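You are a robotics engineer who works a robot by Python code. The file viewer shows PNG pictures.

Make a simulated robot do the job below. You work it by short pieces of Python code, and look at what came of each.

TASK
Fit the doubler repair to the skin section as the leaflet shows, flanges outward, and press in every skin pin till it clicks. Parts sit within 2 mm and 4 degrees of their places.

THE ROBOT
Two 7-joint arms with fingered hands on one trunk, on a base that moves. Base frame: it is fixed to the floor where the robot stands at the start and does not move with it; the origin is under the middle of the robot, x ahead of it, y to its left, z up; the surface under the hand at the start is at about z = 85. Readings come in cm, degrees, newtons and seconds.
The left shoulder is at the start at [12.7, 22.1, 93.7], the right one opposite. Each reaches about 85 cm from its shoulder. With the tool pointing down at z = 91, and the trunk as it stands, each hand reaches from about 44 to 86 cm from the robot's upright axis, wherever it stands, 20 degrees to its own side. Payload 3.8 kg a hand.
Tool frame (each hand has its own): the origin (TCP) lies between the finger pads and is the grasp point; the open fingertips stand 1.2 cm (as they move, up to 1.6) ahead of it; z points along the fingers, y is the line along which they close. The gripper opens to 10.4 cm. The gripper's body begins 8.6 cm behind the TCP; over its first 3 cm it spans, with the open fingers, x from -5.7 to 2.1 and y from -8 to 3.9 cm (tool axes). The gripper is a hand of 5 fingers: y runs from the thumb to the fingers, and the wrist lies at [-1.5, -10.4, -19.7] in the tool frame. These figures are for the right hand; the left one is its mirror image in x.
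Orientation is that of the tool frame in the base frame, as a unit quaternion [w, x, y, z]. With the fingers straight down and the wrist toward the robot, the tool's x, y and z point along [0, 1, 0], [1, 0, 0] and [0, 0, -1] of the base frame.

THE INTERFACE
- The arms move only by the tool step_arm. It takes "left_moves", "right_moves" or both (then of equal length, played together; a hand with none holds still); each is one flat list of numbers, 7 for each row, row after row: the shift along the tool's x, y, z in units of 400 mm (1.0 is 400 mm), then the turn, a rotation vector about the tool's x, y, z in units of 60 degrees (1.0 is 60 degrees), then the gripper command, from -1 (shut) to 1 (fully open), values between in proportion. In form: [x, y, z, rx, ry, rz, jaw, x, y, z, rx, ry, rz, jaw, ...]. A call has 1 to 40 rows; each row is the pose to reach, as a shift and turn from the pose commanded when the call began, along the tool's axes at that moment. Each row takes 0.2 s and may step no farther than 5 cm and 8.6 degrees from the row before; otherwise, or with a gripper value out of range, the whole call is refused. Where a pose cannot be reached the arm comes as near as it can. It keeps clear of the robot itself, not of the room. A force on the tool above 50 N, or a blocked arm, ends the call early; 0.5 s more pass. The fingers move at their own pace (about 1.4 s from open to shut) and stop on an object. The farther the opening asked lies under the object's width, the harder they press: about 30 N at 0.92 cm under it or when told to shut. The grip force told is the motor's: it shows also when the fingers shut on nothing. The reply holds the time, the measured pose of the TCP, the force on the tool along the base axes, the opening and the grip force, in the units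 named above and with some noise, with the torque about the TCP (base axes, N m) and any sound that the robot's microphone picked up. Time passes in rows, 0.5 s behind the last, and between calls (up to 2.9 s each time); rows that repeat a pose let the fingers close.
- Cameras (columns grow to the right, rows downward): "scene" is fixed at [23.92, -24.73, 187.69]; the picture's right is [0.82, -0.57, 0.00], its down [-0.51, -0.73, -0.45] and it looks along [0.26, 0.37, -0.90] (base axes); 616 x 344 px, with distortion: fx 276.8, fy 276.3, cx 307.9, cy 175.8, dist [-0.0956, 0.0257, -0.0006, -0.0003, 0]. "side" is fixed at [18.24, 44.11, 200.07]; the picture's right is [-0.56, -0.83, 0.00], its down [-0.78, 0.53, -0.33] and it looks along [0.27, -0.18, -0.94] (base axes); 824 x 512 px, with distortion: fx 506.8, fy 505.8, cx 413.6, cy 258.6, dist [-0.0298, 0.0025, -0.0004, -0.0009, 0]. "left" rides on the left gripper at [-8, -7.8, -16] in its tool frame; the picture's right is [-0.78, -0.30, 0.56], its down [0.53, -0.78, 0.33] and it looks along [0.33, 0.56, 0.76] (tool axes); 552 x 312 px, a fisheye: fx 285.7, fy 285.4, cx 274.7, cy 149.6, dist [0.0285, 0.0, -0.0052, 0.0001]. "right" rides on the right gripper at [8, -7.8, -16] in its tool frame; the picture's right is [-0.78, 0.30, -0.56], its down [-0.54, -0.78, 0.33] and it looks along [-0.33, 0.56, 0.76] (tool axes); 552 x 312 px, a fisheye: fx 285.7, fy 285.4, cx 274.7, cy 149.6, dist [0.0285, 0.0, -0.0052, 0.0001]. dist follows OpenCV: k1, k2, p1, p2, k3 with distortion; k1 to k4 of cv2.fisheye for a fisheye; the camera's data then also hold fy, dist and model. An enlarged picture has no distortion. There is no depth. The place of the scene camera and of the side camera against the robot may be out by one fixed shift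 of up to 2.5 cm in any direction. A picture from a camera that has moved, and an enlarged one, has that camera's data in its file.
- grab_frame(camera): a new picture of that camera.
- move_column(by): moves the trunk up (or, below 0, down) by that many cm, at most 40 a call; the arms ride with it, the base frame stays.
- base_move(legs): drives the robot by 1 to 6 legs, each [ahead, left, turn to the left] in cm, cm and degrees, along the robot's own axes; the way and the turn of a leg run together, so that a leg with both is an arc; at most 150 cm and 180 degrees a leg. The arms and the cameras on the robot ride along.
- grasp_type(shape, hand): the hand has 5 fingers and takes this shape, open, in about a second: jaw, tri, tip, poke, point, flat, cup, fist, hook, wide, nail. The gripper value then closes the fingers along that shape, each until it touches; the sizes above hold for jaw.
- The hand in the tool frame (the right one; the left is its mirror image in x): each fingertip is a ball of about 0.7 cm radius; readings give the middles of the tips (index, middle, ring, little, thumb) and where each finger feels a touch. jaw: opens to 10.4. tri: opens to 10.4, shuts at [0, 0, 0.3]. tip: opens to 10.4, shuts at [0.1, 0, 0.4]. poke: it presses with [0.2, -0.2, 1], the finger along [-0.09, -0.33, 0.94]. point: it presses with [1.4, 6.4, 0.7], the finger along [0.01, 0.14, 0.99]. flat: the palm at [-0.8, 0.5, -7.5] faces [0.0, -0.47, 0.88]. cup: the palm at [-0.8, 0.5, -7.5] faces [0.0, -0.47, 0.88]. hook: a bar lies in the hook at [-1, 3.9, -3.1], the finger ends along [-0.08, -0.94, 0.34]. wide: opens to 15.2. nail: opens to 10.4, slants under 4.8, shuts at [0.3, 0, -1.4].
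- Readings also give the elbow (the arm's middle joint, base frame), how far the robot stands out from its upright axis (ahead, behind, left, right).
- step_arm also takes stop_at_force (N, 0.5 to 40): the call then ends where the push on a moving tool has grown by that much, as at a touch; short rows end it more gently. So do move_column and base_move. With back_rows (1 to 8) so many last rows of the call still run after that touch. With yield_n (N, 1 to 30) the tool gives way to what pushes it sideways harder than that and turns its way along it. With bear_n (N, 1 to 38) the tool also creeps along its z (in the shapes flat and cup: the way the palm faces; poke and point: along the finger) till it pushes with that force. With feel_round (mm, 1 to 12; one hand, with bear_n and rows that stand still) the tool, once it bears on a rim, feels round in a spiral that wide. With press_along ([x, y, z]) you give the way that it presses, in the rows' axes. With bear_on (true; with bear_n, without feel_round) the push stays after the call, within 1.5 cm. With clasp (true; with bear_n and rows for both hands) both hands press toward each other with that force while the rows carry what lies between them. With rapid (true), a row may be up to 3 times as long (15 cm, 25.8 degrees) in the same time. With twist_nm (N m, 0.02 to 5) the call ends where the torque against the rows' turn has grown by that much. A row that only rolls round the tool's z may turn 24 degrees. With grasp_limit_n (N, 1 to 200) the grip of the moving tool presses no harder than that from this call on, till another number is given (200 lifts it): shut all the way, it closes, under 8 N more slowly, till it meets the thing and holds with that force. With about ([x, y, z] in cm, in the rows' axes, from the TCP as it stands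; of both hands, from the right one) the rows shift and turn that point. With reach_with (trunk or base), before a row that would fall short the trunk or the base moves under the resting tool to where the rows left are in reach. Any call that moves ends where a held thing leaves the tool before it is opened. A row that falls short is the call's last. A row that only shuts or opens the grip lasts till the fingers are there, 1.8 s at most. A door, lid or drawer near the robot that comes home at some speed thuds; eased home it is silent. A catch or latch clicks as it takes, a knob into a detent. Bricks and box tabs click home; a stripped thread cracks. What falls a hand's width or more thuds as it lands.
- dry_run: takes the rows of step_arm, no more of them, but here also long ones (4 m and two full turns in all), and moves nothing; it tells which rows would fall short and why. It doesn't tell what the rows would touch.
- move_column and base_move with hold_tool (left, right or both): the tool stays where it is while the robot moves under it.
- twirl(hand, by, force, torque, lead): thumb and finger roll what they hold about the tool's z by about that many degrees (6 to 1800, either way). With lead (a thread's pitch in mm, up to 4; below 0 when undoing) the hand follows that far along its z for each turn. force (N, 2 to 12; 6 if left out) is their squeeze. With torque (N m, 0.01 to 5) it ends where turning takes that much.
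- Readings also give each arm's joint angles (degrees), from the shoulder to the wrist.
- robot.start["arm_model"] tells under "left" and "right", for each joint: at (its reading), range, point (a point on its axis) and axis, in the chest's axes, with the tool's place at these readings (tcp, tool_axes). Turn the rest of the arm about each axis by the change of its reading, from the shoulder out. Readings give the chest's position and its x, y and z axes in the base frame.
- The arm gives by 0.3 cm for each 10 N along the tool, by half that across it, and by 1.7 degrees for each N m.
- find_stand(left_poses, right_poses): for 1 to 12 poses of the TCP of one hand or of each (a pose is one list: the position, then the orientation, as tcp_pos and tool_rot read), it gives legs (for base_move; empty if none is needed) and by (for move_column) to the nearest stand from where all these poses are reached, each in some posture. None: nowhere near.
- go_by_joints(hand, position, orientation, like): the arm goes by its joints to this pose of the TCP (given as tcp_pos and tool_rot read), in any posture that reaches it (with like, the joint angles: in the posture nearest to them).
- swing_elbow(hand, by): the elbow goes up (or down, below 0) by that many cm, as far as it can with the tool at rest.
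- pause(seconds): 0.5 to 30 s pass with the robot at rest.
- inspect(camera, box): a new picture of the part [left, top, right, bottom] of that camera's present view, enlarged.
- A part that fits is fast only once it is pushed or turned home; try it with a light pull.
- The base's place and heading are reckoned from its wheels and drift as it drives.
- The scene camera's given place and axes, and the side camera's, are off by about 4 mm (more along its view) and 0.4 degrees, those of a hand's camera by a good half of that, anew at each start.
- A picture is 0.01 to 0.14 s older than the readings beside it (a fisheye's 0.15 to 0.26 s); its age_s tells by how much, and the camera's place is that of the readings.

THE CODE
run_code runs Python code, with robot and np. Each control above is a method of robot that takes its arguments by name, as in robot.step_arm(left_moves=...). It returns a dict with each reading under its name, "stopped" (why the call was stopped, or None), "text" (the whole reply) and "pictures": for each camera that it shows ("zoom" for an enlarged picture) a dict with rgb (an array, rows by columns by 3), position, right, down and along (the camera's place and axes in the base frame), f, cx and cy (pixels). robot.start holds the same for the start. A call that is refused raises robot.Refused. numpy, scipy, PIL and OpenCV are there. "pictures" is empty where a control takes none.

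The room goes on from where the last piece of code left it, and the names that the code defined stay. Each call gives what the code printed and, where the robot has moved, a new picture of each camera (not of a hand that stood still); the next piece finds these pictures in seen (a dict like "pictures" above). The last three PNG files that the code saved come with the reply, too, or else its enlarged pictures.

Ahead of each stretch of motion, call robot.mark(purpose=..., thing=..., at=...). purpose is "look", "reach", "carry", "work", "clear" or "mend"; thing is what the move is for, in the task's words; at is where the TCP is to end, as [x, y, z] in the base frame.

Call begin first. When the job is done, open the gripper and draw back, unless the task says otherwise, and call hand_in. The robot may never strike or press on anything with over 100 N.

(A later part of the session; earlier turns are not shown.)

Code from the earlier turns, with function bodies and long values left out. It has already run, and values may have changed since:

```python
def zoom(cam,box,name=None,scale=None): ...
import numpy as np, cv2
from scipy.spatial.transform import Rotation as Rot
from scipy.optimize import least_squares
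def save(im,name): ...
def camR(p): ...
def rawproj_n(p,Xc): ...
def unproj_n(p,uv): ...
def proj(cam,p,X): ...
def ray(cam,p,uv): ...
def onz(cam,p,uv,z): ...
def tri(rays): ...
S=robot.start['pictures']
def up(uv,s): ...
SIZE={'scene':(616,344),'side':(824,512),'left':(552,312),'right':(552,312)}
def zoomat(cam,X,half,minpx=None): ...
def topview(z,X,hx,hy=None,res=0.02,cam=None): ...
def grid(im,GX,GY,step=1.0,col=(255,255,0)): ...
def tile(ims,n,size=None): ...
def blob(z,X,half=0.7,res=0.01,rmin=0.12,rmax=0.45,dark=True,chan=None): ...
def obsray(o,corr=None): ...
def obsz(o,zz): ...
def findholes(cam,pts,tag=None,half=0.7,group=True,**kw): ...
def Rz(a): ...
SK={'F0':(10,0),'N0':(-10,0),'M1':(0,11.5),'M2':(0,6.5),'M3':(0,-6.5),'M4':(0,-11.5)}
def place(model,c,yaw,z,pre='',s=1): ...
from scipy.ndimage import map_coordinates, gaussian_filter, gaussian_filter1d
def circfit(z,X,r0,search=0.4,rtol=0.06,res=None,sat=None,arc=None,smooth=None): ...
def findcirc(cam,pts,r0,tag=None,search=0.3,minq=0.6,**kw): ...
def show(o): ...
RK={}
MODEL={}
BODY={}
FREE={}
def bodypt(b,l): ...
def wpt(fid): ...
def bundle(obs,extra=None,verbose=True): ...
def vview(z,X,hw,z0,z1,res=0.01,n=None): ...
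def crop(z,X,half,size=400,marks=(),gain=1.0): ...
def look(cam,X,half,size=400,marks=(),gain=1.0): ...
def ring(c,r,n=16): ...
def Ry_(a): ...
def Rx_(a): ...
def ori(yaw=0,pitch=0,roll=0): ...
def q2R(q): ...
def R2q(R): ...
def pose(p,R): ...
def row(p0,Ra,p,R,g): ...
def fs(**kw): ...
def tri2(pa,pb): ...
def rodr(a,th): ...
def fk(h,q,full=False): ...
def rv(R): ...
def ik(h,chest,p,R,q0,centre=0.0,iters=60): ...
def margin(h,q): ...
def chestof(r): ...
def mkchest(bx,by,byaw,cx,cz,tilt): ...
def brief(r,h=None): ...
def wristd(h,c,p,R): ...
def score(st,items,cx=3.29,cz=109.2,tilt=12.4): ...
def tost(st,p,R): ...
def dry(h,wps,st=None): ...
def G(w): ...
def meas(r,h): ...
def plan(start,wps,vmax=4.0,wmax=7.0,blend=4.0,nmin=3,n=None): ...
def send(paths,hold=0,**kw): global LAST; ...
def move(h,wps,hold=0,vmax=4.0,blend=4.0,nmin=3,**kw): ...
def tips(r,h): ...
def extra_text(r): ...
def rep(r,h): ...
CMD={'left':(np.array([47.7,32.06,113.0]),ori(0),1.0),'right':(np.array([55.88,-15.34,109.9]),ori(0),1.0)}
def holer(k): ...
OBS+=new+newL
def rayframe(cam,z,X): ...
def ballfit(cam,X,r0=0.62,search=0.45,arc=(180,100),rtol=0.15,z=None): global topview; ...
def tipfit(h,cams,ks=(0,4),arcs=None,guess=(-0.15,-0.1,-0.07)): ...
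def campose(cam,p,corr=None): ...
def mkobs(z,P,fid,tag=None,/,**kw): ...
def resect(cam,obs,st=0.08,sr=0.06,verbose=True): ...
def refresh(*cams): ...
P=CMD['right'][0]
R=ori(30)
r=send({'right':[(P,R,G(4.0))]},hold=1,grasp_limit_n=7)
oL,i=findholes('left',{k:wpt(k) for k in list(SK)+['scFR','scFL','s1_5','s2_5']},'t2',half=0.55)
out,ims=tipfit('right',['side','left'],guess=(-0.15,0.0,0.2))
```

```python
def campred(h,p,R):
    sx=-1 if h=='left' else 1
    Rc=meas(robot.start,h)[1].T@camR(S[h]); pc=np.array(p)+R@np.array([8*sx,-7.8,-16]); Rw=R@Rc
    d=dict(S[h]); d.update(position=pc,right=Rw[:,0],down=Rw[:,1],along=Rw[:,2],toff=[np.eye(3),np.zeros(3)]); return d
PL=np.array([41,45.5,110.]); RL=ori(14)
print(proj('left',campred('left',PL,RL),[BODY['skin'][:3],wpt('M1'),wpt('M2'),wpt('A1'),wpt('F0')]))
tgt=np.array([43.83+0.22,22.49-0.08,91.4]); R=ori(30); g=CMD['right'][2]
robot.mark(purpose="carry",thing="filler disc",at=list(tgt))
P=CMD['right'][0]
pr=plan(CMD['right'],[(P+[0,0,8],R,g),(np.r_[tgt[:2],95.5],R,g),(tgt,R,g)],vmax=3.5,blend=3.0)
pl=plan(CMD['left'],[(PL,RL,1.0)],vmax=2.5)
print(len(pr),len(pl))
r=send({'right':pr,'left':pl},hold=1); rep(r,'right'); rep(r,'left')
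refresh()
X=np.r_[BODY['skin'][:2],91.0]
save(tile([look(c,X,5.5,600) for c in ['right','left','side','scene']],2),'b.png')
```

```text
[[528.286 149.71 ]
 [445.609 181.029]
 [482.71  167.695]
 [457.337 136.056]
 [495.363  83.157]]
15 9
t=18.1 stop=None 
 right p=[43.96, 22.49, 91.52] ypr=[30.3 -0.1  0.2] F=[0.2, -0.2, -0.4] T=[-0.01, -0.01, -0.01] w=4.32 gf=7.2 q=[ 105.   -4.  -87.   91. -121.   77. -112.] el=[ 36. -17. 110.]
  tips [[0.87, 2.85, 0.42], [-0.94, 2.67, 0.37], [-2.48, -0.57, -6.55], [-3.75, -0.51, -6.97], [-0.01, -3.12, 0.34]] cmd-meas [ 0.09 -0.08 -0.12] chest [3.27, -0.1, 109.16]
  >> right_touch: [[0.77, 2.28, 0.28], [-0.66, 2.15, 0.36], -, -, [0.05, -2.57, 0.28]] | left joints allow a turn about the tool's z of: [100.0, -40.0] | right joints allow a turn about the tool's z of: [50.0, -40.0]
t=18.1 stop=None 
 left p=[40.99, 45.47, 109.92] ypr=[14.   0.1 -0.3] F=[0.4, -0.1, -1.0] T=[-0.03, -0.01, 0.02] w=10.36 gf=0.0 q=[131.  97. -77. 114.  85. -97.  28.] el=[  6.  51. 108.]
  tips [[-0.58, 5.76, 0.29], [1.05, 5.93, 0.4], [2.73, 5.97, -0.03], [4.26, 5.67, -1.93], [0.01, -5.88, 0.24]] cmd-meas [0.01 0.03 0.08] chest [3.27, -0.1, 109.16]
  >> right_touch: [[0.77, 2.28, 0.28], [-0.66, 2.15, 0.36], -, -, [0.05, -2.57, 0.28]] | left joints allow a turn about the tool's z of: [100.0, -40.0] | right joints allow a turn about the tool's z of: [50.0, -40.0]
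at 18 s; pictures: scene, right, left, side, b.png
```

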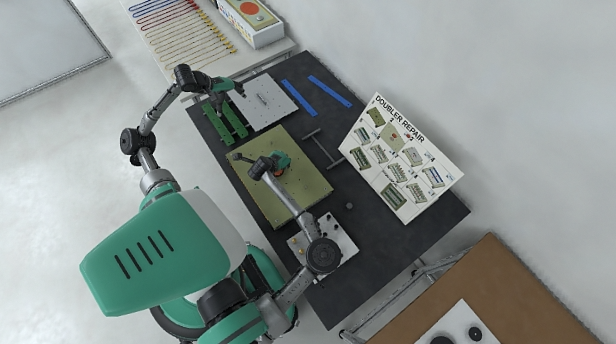

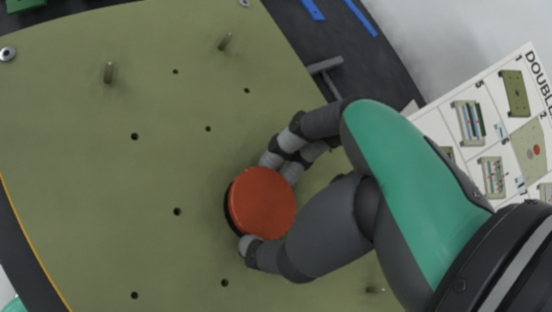

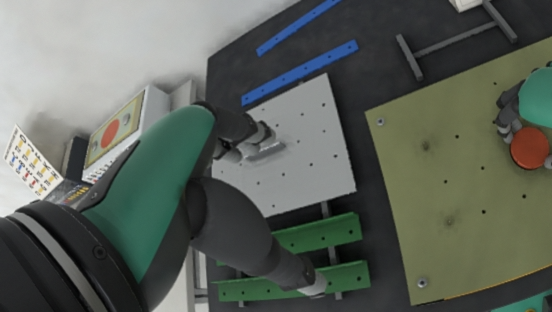

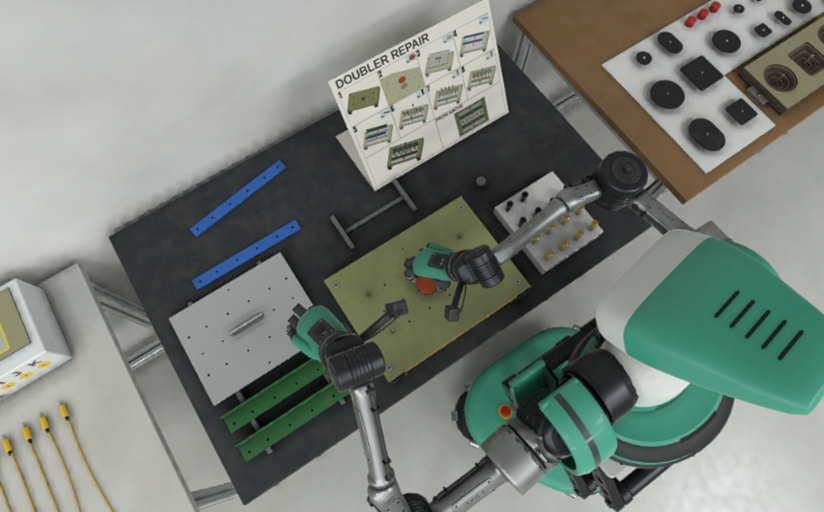

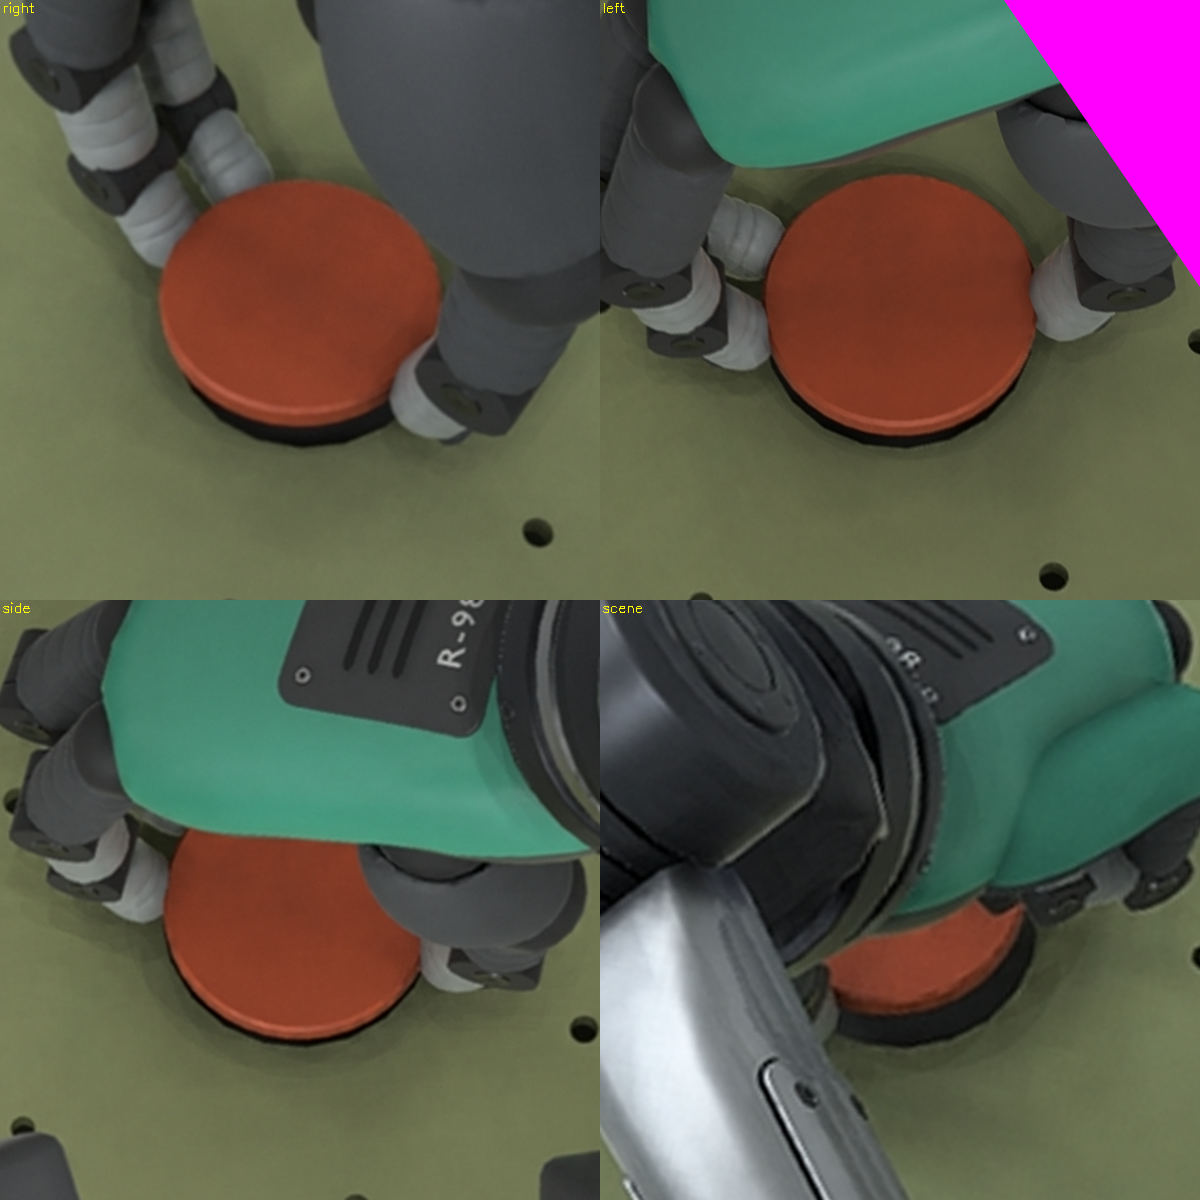

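```python
lib12=r'''
def known(cam,ids,tag,half=0.55,gate=0.3):
    o,i=findholes(cam,{k:wpt(k) for k in ids},tag,half=half)
    o=[q for q in o if np.linalg.norm(q['P']-wpt(q['id']))<gate and (q['id'].startswith('sc') or abs(q['r']-holer(q['id']))<0.03)]
    return o,i
class View:
    def __init__(s,cam,X,half,res=0.012):
        s.cam=cam; s.X=np.array(X,float); s.half=half; s.size=int(2*half/res); s.res=2*half/s.size
        z=zoomat(cam,X,half*0.9,minpx=min(SIZE[cam])/6.2); s.z=z
        s.t,s.d,s.u,s.v=rayframe(cam,z,X); s.D=np.linalg.norm(s.X-s.t)
        s.im=crop(z,X,half,s.size)
    def px(s,P):
        w=np.atleast_2d(P)-s.t; w=w*(s.D/(w@s.d))[:,None]
        return np.c_[w@s.u,w@s.v]/s.res+s.size/2-0.5
def revol(profile,n=72):
    a=np.linspace(0,2*np.pi,n,endpoint=False)
    return np.concatenate([np.c_[r*np.cos(a),r*np.sin(a),np.full(n,z)] for r,z in profile])
def posept(x,L): return L@Rot.from_rotvec(np.r_[np.radians(x[3:5]),0]).as_matrix().T+x[:3]
def outline(V,x,parts,step=4):
    out=[]; hulls=[]
    for L in parts:
        q=V.px(posept(x,L)); idx=cv2.convexHull(q.astype(np.float32),returnPoints=False).ravel(); hulls.append((q,idx))
    for k,(L,(q,idx)) in enumerate(zip(parts,hulls)):
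        c=q[idx].mean(0); acc=0
        for a,b in zip(idx,np.roll(idx,-1)):
            e=q[b]-q[a]; l=np.linalg.norm(e)
            if l<1e-6: continue
            n=np.array([e[1],-e[0]])/l
            if n@(q[a]-c)<0: n=-n
            while acc<l:
                f=acc/l; pt=q[a]+f*e; acc+=step
                if any(j!=k and cv2.pointPolygonTest(hulls[j][0][hulls[j][1]].astype(np.float32),(float(pt[0]),float(pt[1])),True)>-3 for j in range(len(parts))): continue
                out.append((L[a]+f*(L[b]-L[a]),pt,n))
            acc-=l
    return np.array([o[0] for o in out]),np.array([o[1] for o in out]),np.array([o[2] for o in out])
def silfit(views,x0,parts,chan,widths=(0.3,0.15,0.07,0.04),minstep=8,prior=(1,1,1,10,10),signed=True,valid=None):
    x=np.array(x0,float); chs=[]
    for V in views:
        f=chan(V.im.astype(np.float32),V); f=f if f.ndim==3 else f[...,None]
        bad=cv2.dilate(((V.im[...,0]>250)&(V.im[...,1]<5)&(V.im[...,2]>250)).astype(np.uint8),np.ones((15,15),np.uint8))
        chs.append((np.stack([gaussian_filter(f[...,k],1.2) for k in range(f.shape[2])],-1),bad))
    for w in widths:
        M=[]
        for V,(f,bad) in zip(views,chs):
            L,q,n=outline(V,x,parts); t=np.arange(-w/V.res-2,w/V.res+2,0.5)
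            xs=q[:,:1]+n[:,:1]*t; ys=q[:,1:]+n[:,1:]*t
            pr=np.stack([map_coordinates(f[...,k],[ys,xs],order=1,mode='nearest') for k in range(f.shape[2])],-1)
            g=-(pr[:,4:]-pr[:,:-4]); g=g[...,0] if signed else np.linalg.norm(g,axis=2); tt=t[2:-2]
            k=g.argmax(1); gm=g.max(1); ok=(gm>minstep)&(k>0)&(k<len(tt)-1)&(map_coordinates(bad,[q[:,1],q[:,0]],order=0,cval=1)==0)
            kk=np.clip(k,1,len(tt)-2); i=np.arange(len(k)); den=g[i,kk-1]-2*g[i,kk]+g[i,kk+1]; sub=np.where(abs(den)>1e-6,0.5*(g[i,kk-1]-g[i,kk+1])/np.where(abs(den)>1e-6,den,1),0)
            e=q+n*(tt[kk]+0.5*np.clip(sub,-1,1))[:,None]
            if valid is not None: ok&=valid(V,L,q,n)
            M.append((V,L[ok],e[ok],n[ok],len(L)))
        def fun(x,det=False):
            rs=[((V.px(posept(x,L))-e)*n).sum(1)*V.res if len(L) else np.zeros(0) for V,L,e,n,_ in M]
            if det: return rs
            r=np.concatenate(rs)/max(0.012,w/5); r=r*np.sqrt(np.log1p(r*r)/(r*r+1e-12))
            return np.r_[r,(x-x0)/np.array(prior)]
        sol=least_squares(fun,x,x_scale=[.1,.1,.1,3,3]); x=sol.x
    rs=fun(x,True); ims=[]; info=[]
    sd=np.sqrt(np.diag(np.linalg.inv(sol.jac.T@sol.jac)))
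    for (V,L,e,n,tot),r in zip(M,rs):
        im=V.im.copy(); _,q,_=outline(V,x,parts,step=9)
        for p in q: cv2.circle(im,(int(p[0]*16),int(p[1]*16)),16,(0,255,255),-1,cv2.LINE_AA,4)
        ims.append(im); info.append((V.cam,round(float((abs(r)<0.025).sum()/tot),2),round(float(np.median(r)),3) if len(r) else None))
    return x,sd,info,ims
'''
open('lib12.py','w').write(lib12); exec(lib12)
SCR=['scFR','scFL','scNR']
oR,i1=known('right',list(SK)+SCR,'t3'); print([q['id'] for q in oR])
oL,i2=known('left',list(SK)+SCR+[k for k in MODEL if k[:2] in('d_','s1','s2','g1','g2')],'t3'); print([q['id'] for q in oL])
for q in oL:
    if q['id'].startswith('d_'): q['sig']=0.04
OBS+=oR+oL; E=bundle(OBS)
resect('right',oR); resect('left',oL)
DISC=[revol([(2.43,0.3),(2.5,0.225),(2.5,-0.225),(2.43,-0.3)],144)]
orange=lambda f,V:(f[...,0]-f[...,1])/(f.sum(2)+30)*300
X=np.r_[BODY['skin'][:2],91.1]
vs=[View(c,X,3.3) for c in ['right','left','side','scene']]
x,sd,info,ims=silfit(vs,np.r_[X,0,0],DISC,orange); print(x,sd,info); print('disc - cutout',x[:3]-BODY['skin'][:3])
save(tile(ims,2),'a.png')
```

```text
['N0', 'M1', 'M2', 'A1', 'B1', 'B2', 'B3']
['F0', 'M1', 'M2', 'A1', 'B1', 'B2', 'scFL', 'd_F0', 'd_N0', 'd_M1', 'd_M2', 'd_M3', 'd_M4', 'd_B5', 's1_0', 's1_1', 's1_2', 's1_3', 's1_4', 's1_5', 's2_0', 's2_1', 's2_2', 's2_3', 'g1_3', 'g1_4', 'g1_5', 'g2_1', 'g2_2', 'g2_4', 'g2_5']
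scene [1.389 0.884 0.24 ] [ 0.155 -0.013  0.097] sd [0.122 0.12  0.152] [0.037 0.051 0.072]
side [ 0.851 -0.774  0.976] [ 0.033 -0.168 -0.333] sd [0.134 0.125 0.15 ] [0.042 0.048 0.076]
left [-0.05  -0.039 -0.334] [0.038 0.038 0.255] sd [0.107 0.102 0.146] [0.061 0.046 0.066]
right [-0.062 -0.102  0.442] [-0.089  0.134 -0.198] sd [0.107 0.101 0.147] [0.102 0.102 0.085]
d [58.815 60.99  86.652  0.033] sd [0.125 0.104 0.152 0.084]
g1 [41.613 60.976 86.686  0.041] sd [0.125 0.097 0.15  0.082]
g2 [34.818 60.981 86.673  0.034] sd [0.125 0.095 0.15  0.082]
rack [ 41.378 -11.28   91.314   0.046] sd [0.105 0.096 0.15  0.094]
s1 [74.942 53.379 85.353  0.036] sd [0.12  0.115 0.152 0.083]
s2 [89.539 48.134 85.375  9.587] sd [0.117 0.128 0.155 0.085]
skin [43.849 22.481 89.939  0.05 ] sd [0.103 0.097 0.148 0.079]
disc [60.244 -4.95  86.839]
scFL [54.841 39.691 90.16 ]
scFR [54.862  5.281 90.161]
scNR [32.856  5.267 90.133]
('scene', None) 60 med 0.008 max 0.043 p33 
('side', None) 64 med 0.005 max 0.020 p32 
('left', 't0') 31 med 0.005 max 0.050 disc (array([ 0.035,  0.031, -0.032]), array([0.037, 0.002, 0.016]))
('right', 't0') 6 med 0.005 max 0.010 disc (array([0.011, 0.02 , 0.027]), array([ 0.002,  0.007, -0.006]))
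('right', 't1') 3 med 0.004 max 0.004 disc (array([0.022, 0.031, 0.024]), array([-0.006,  0.009, -0.004]))
('left', 't1') 20 med 0.003 max 0.008 M4 (array([-0.024, -0.038,  0.057]), array([-0.057,  0.009, -0.024]))
('right', 't3') 7 med 0.006 max 0.011 B3 (array([-0.041, -0.065, -0.026]), array([-0.   , -0.009, -0.001]))
('left', 't3') 31 med 0.005 max 0.032 d_N0 (array([-0.017,  0.001, -0.044]), array([ 0.022, -0.009,  0.022]))
resect right 7 dt(world) [-0.015  0.079  0.02 ] dr [-0.004  0.015  0.003] res med 0.005 max 0.010
resect left 31 dt(world) [-0.02  -0.007  0.042] dr [ 0.018 -0.011 -0.026] res med 0.005 max 0.032
[43.692 22.664 91.352 -0.887 -0.136] [0.002 0.001 0.003 0.078 0.061] [('right', 0.89, 0.003), ('left', 0.87, -0.003), ('side', 0.25, -0.002), ('scene', 0.12, 0.0)]
disc - cutout [-0.157  0.183  1.413]
at 18 s; pictures: a.png
```

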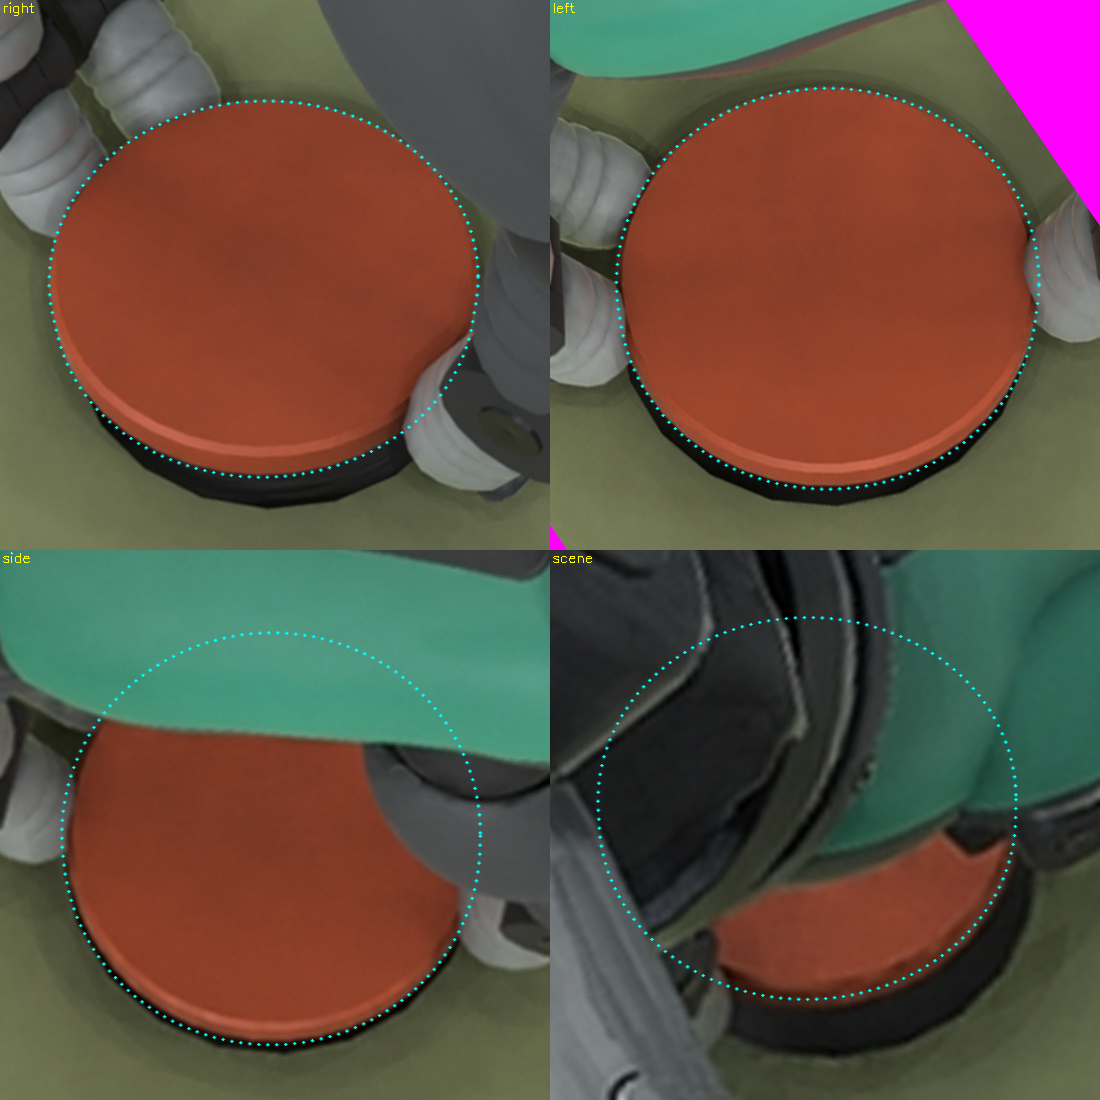

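```python
P=CMD['right'][0]+[0.157,-0.183,-0.62]; R=ori(30); g=CMD['right'][2]
robot.mark(purpose="carry",thing="filler disc",at=list(P))
r=move('right',[(P,R,g)],hold=2); rep(r,'right')
def discpose(x0,cams=('right','left','side','scene')):
    refresh()
    for c in cams:
        if c in('left','right'):
            o,_=known(c,list(SK)+SCR,'x'); resect(c,o)
    vs=[View(c,x0[:3],3.3) for c in cams]
    x,sd,info,ims=silfit(vs,x0,DISC,orange); print(x,info); print('disc - cutout',x[:3]-BODY['skin'][:3]); save(tile(ims,2),'a.png'); return x
x=discpose(np.r_[BODY['skin'][:3]+[0,0,0.8],0,0])
```

```text
t=19.4 stop=None 
 right p=[44.19, 22.3, 91.07] ypr=[30.2  0.1  0.5] F=[0.7, 1.0, 6.9] T=[0.0, 0.02, -0.04] w=4.33 gf=6.7 q=[ 104.   -4.  -88.   92. -122.   77. -111.] el=[ 36. -17. 110.]
  tips [[0.87, 2.85, 0.42], [-0.94, 2.67, 0.37], [-2.48, -0.57, -6.55], [-3.75, -0.51, -6.97], [0.09, -3.11, 0.25]] cmd-meas [ 0.02 -0.07 -0.29] chest [3.24, -0.11, 109.17]
  >> left_mean force: [-0.04, -0.05, -0.03] | right_mean force: [0.85, 0.81, 6.32] | right_touch: [[0.84, 2.47, 0.61], [-0.88, 2.36, 0.69], -, -, [0.17, -2.85, 0.66]] | right joints allow a turn about the tool's z of: [50.0, -40.0]
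resect right 7 dt(world) [-0.009 -0.007 -0.001] dr [-0.005 -0.004 -0.044] res med 0.004 max 0.012
resect left 7 dt(world) [-0.042 -0.002  0.07 ] dr [ 0.016  0.007 -0.027] res med 0.003 max 0.010
[43.777 22.574 90.929 -0.723 -0.001] [('right', 0.87, 0.003), ('left', 0.8, 0.001), ('side', 0.13, -0.032), ('scene', 0.08, 0.023)]
disc - cutout [-0.073  0.094  0.991]
at 19 s; pictures: scene, right, side, a.png
```

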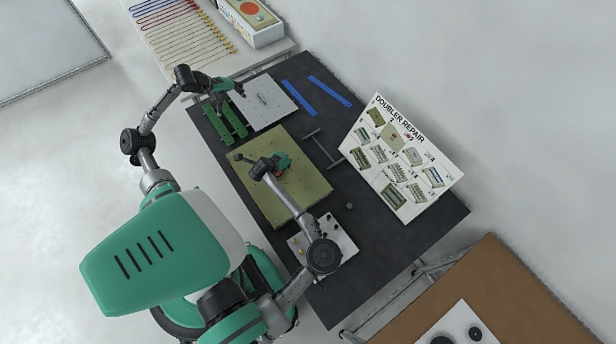

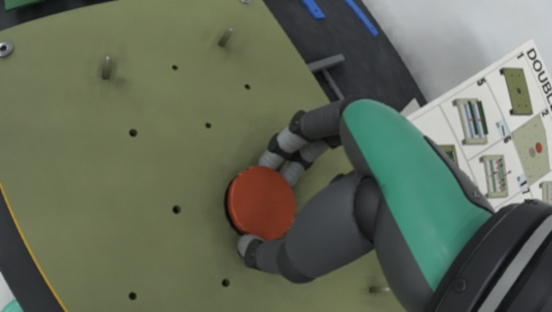

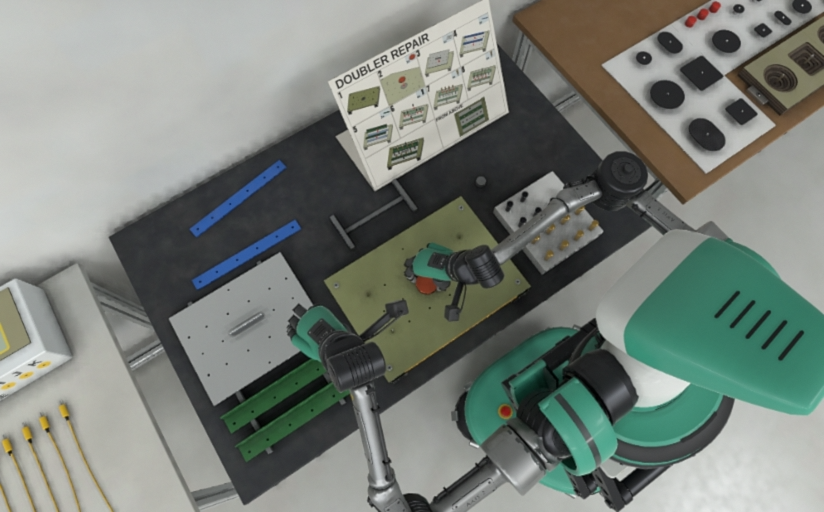

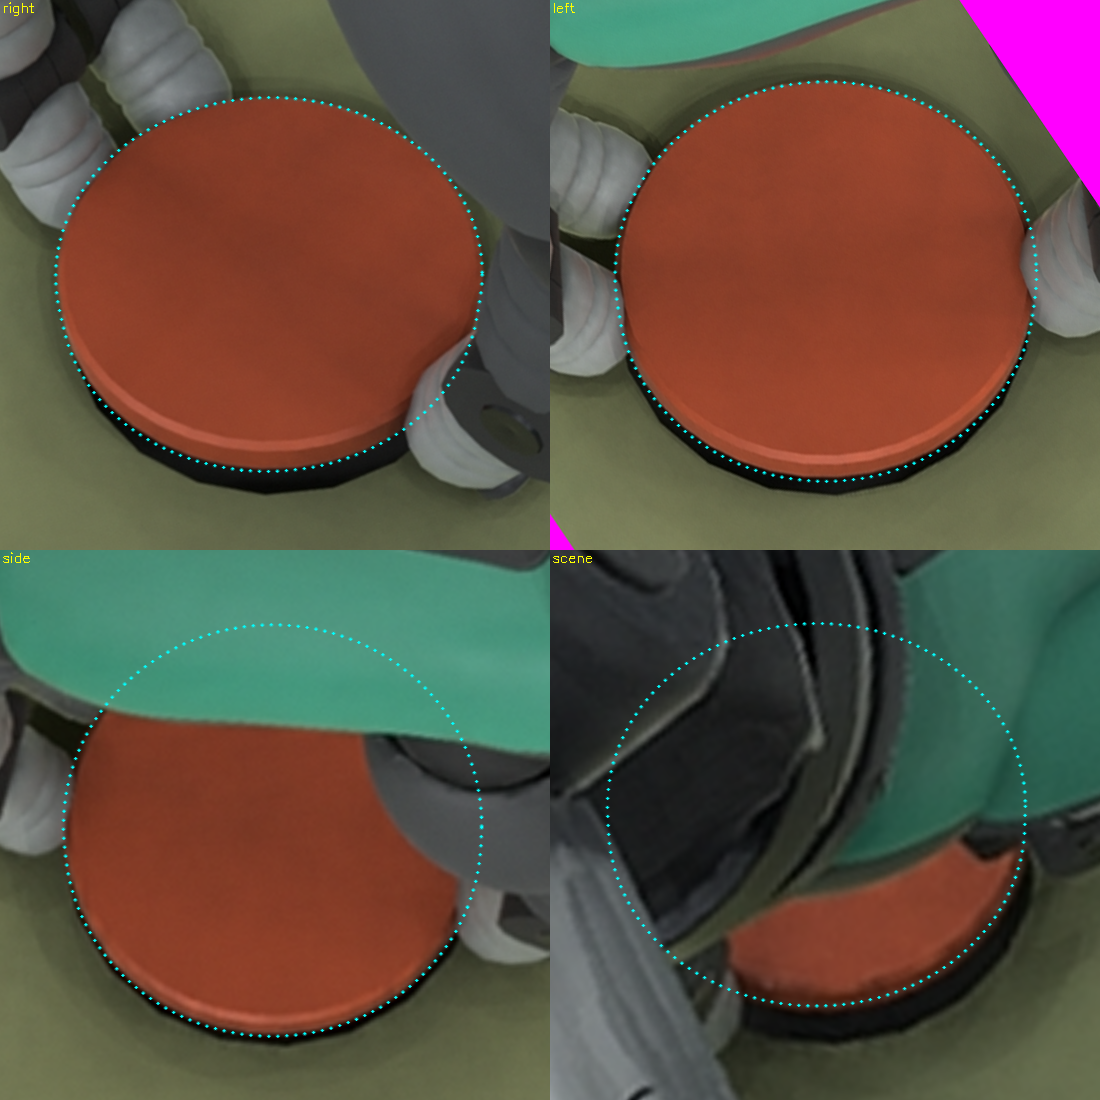

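```python
orange=lambda f,V:(f[...,0]-f[...,1])
vs=[View(c,x[:3],3.3) for c in ['right','left','side','scene']]
for rad in (2.47,2.485,2.5):
    DISC=[revol([(rad-0.07,0.3),(rad,0.225),(rad,-0.225),(rad-0.07,-0.3)],144)]
    x1,sd,info,ims=silfit(vs,x,DISC,orange); print(rad,x1[:3]-BODY['skin'][:3],x1[3:],info)
```

```text
2.47 [-0.076  0.093  1.017] [-1.185 -0.203] [('right', 0.85, -0.001), ('left', 0.83, -0.001), ('side', 0.41, -0.01), ('scene', 0.0, -0.031)]
2.485 [-0.058  0.077  0.981] [-0.402 -0.024] [('right', 0.91, -0.001), ('left', 0.84, 0.002), ('side', 0.44, -0.009), ('scene', 0.01, 0.013)]
2.5 [-0.04   0.066  0.95 ] [0.248 0.366] [('right', 0.88, 0.001), ('left', 0.8, 0.007), ('side', 0.38, -0.007), ('scene', 0.0, 0.047)]
at 19 s; pictures: 475_zoom.png, 476_zoom.png, 477_zoom.png
```

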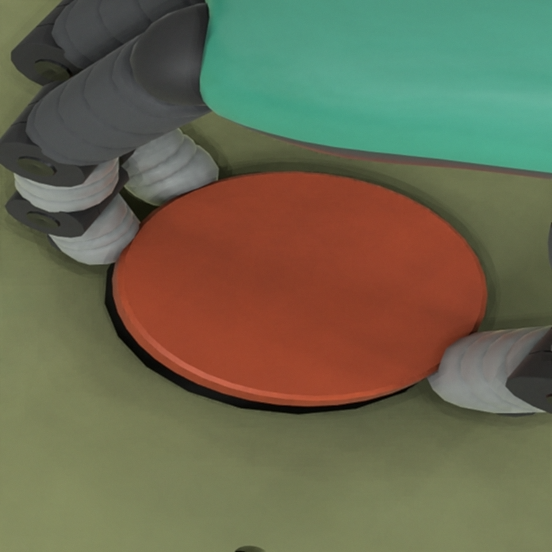

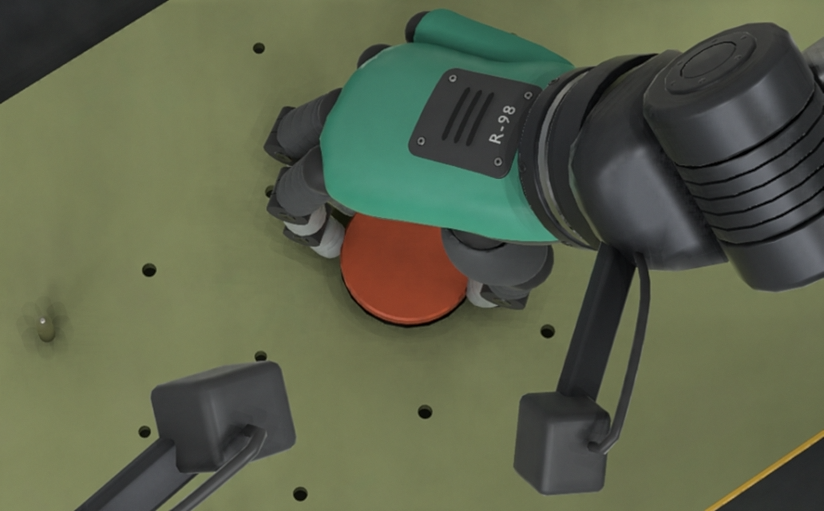

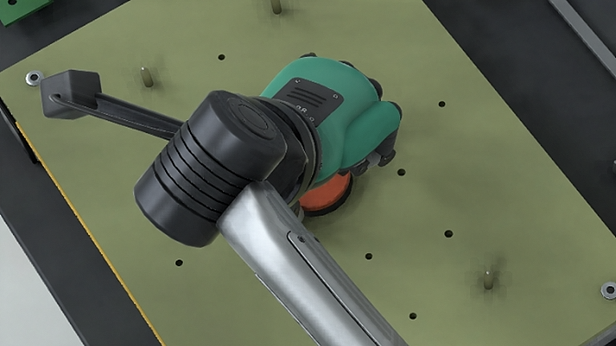

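```python
DISC=[revol([(2.42,0.3),(2.49,0.225),(2.49,-0.225),(2.42,-0.3)],144)]
P=CMD['right'][0]+[0.04,-0.06,0.27]; R=ori(30); g=CMD['right'][2]
robot.mark(purpose="carry",thing="filler disc",at=list(P))
r=move('right',[(P,R,g)],hold=1,nmin=2); rep(r,'right')
x=discpose(np.r_[BODY['skin'][:3]+[0,0,1.0],0,0])
```

```text
t=20.2 stop=None 
 right p=[44.11, 22.21, 91.11] ypr=[30.3  0.2  0.3] F=[-0.4, 0.9, 2.5] T=[0.11, 0.0, 0.02] w=4.36 gf=7.2 q=[ 104.   -4.  -88.   92. -122.   77. -111.] el=[ 36. -17. 110.]
  tips [[1.07, 2.75, 0.36], [-0.94, 2.67, 0.37], [-2.48, -0.57, -6.55], [-3.75, -0.51, -6.97], [-0.06, -3.2, 0.31]] cmd-meas [ 0.14 -0.04 -0.06] chest [3.26, -0.1, 109.16]
  >> right_touch: [[0.86, 2.56, 0.54], [-0.79, 2.36, 0.57], -, -, [0.06, -2.7, 0.29]] | right joints allow a turn about the tool's z of: [50.0, -40.0]
resect right 7 dt(world) [ 0.074  0.05  -0.008] dr [-0.007 -0.01  -0.014] res med 0.005 max 0.010
resect left 7 dt(world) [-0.051  0.013  0.037] dr [ 0.021  0.015 -0.02 ] res med 0.005 max 0.008
[43.868 22.411 90.92  -0.35   0.302] [('right', 0.91, -0.001), ('left', 0.81, 0.003), ('side', 0.45, -0.002), ('scene', 0.0, None)]
disc - cutout [ 0.019 -0.069  0.981]
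at 20 s; pictures: scene, side, a.png
```

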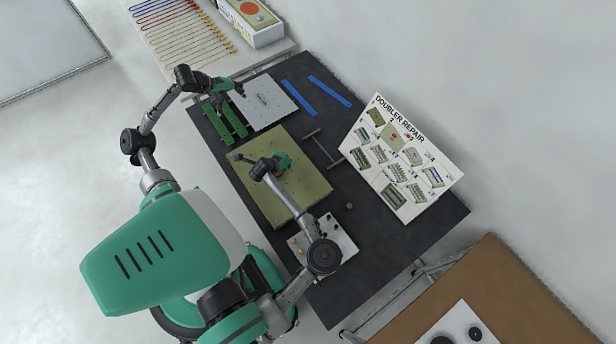

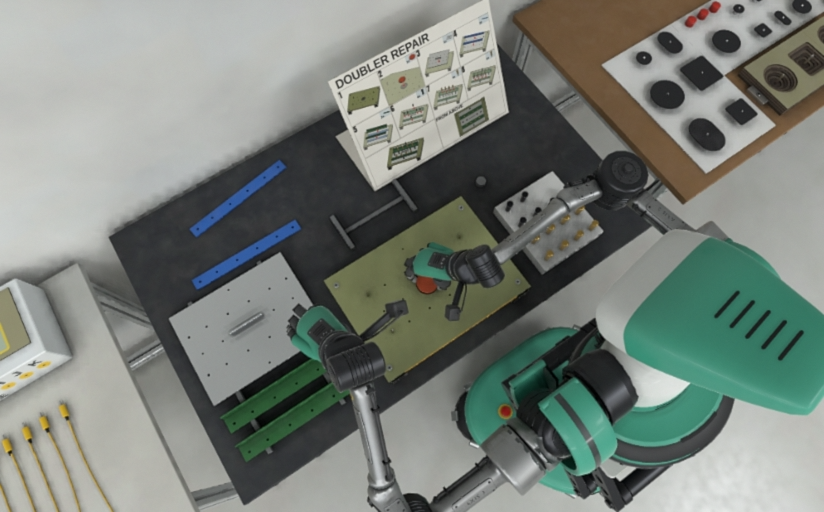

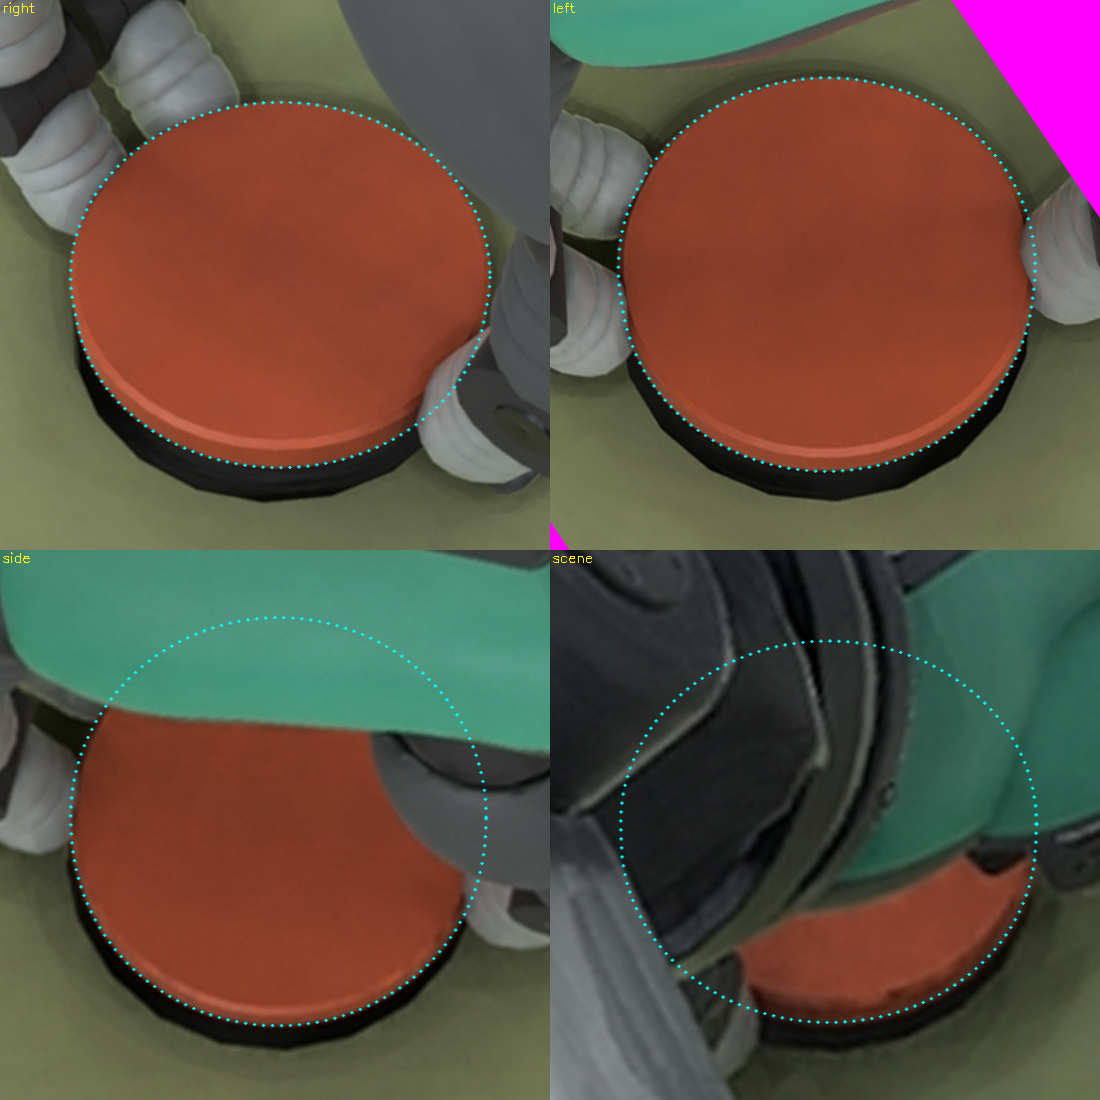

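```python
P=CMD['right'][0]+[-0.02,0.07,0.0]; R=ori(30); g=CMD['right'][2]
robot.mark(purpose="carry",thing="filler disc",at=list(P))
r=send({'right':[(P,R,g),(P,R,g),(P,R,G(4.7)),(P,R,G(5.2)),(P,R,G(5.8))]},hold=0); rep(r,'right')
refresh()
X=BODY['skin'][:3]
save(tile([look(c,X,4.5,600) for c in ['right','left','side','scene']],2),'b.png')
```

```text
t=22.3 stop=None 
 right p=[44.13, 22.21, 91.13] ypr=[30.3  0.   0.2] F=[-0.6, -0.4, 1.3] T=[0.04, -0.06, -0.02] w=6.0 gf=5.2 q=[ 105.   -4.  -88.   92. -122.   77. -112.] el=[ 36. -17. 109.]
  tips [[0.84, 3.71, 0.45], [-0.86, 3.86, 0.4], [-2.42, -0.68, -5.63], [-3.59, -0.76, -6.3], [-0.02, -3.63, 0.36]] cmd-meas [ 0.1   0.03 -0.08] chest [3.27, -0.11, 109.16]
  >> left_mean force: [-0.04, -0.14, -0.07] | right_mean force: [-0.18, -0.29, 1.47] | right_touch: [-, [-1.31, 3.87, 1.26], -, -, -] | right joints allow a turn about the tool's z of: [50.0, -40.0]
at 22 s; pictures: scene, right, side, b.png
```

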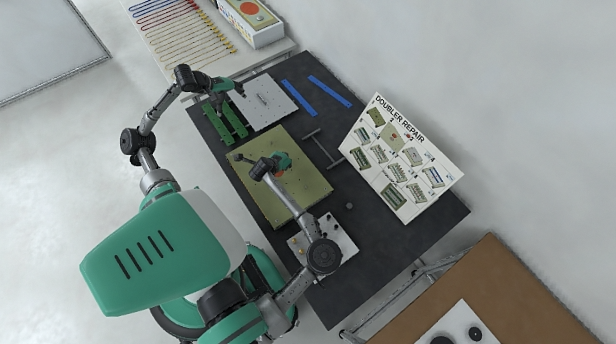

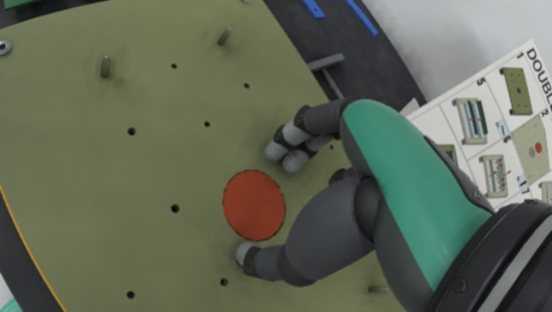

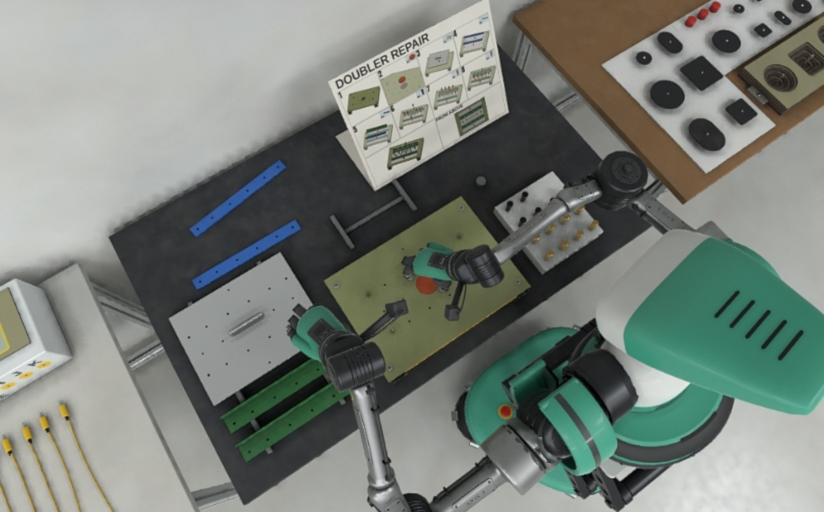

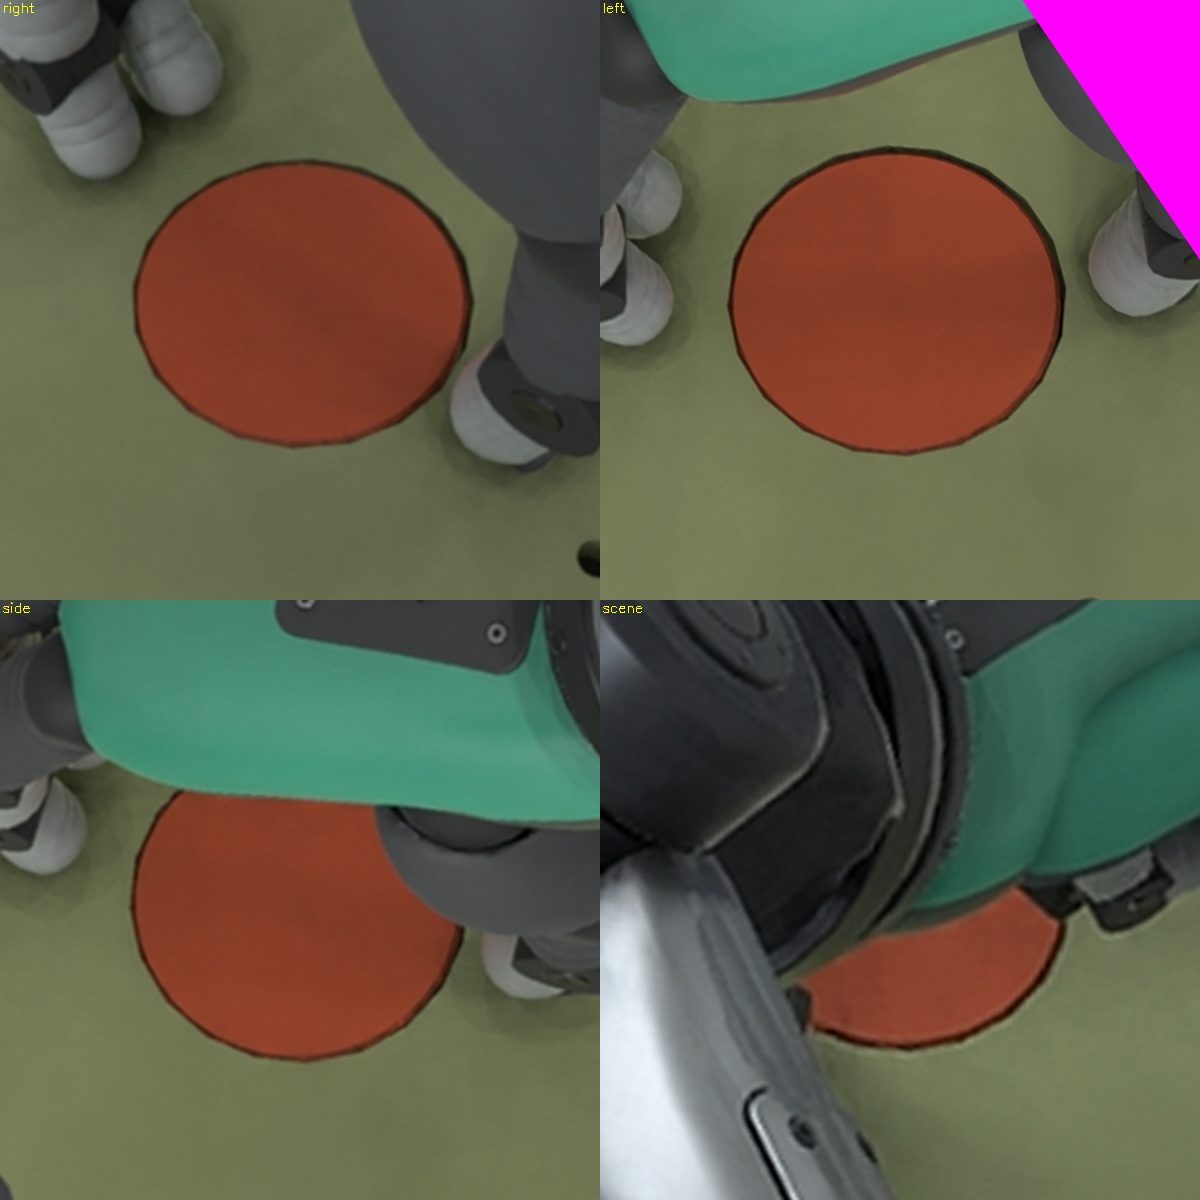

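```python
o,_=known('right',list(SK)+SCR,'t4'); OBS+=o
P=CMD['right'][0]; PR=np.array([41,-24,107.])
robot.mark(purpose="clear",thing="filler disc",at=list(PR))
r=move('right',[(P+[0,0,9],ori(30),G(6)),(PR,ori(25),G(6))],blend=5); rep(r,'right')
refresh()
o,i=findcirc('right',{k:wpt(k) for k in RK},0.785,'t5',search=0.3,minq=0.9); show(o); 
for q in o: q['sig']=0.025
o5=o
def rebase(r0,r1):
    c0,c1=chestof(r0),chestof(r1)
    y0=np.degrees(np.arctan2(-c0[1][0,1],c0[1][1,1])); y1=np.degrees(np.arctan2(-c1[1][0,1],c1[1][1,1])); Rb=Rz(y1-y0)
    for h in CMD:
        p,R,g=CMD[h]; p2=Rb@(p-c0[0])+c1[0]; p2[2]=p[2]; CMD[h]=(p2,Rb@R,g)
```

```text
t=26.1 stop=None 
 right p=[40.77, -24.24, 107.19] ypr=[24.9  0.1 -0.1] F=[-0.8, 0.0, -0.6] T=[0.02, 0.0, 0.03] w=6.01 gf=0.0 q=[ 111.   85.  -62.  130.  -80.   83. -156.] el=[ 12. -51. 111.]
  tips [[0.84, 3.71, 0.45], [-0.88, 3.76, 0.36], [-2.56, -0.67, -5.51], [-3.59, -0.78, -6.22], [-0.05, -3.75, 0.32]] cmd-meas [ 0.23  0.24 -0.19] chest [3.18, 0.01, 109.4]
  >> right joints allow a turn about the tool's z of: [260.0, -10.0]
[('p11', [43.89, -9.29, 91.31], 0.793), ('p12', [43.89, -13.79, 91.31], 0.792), ('p13', [43.9, -18.3, 91.31], 0.794)]
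at 26 s; pictures: scene, right, side, 549_zoom.png, 550_zoom.png, 551_zoom.png
```

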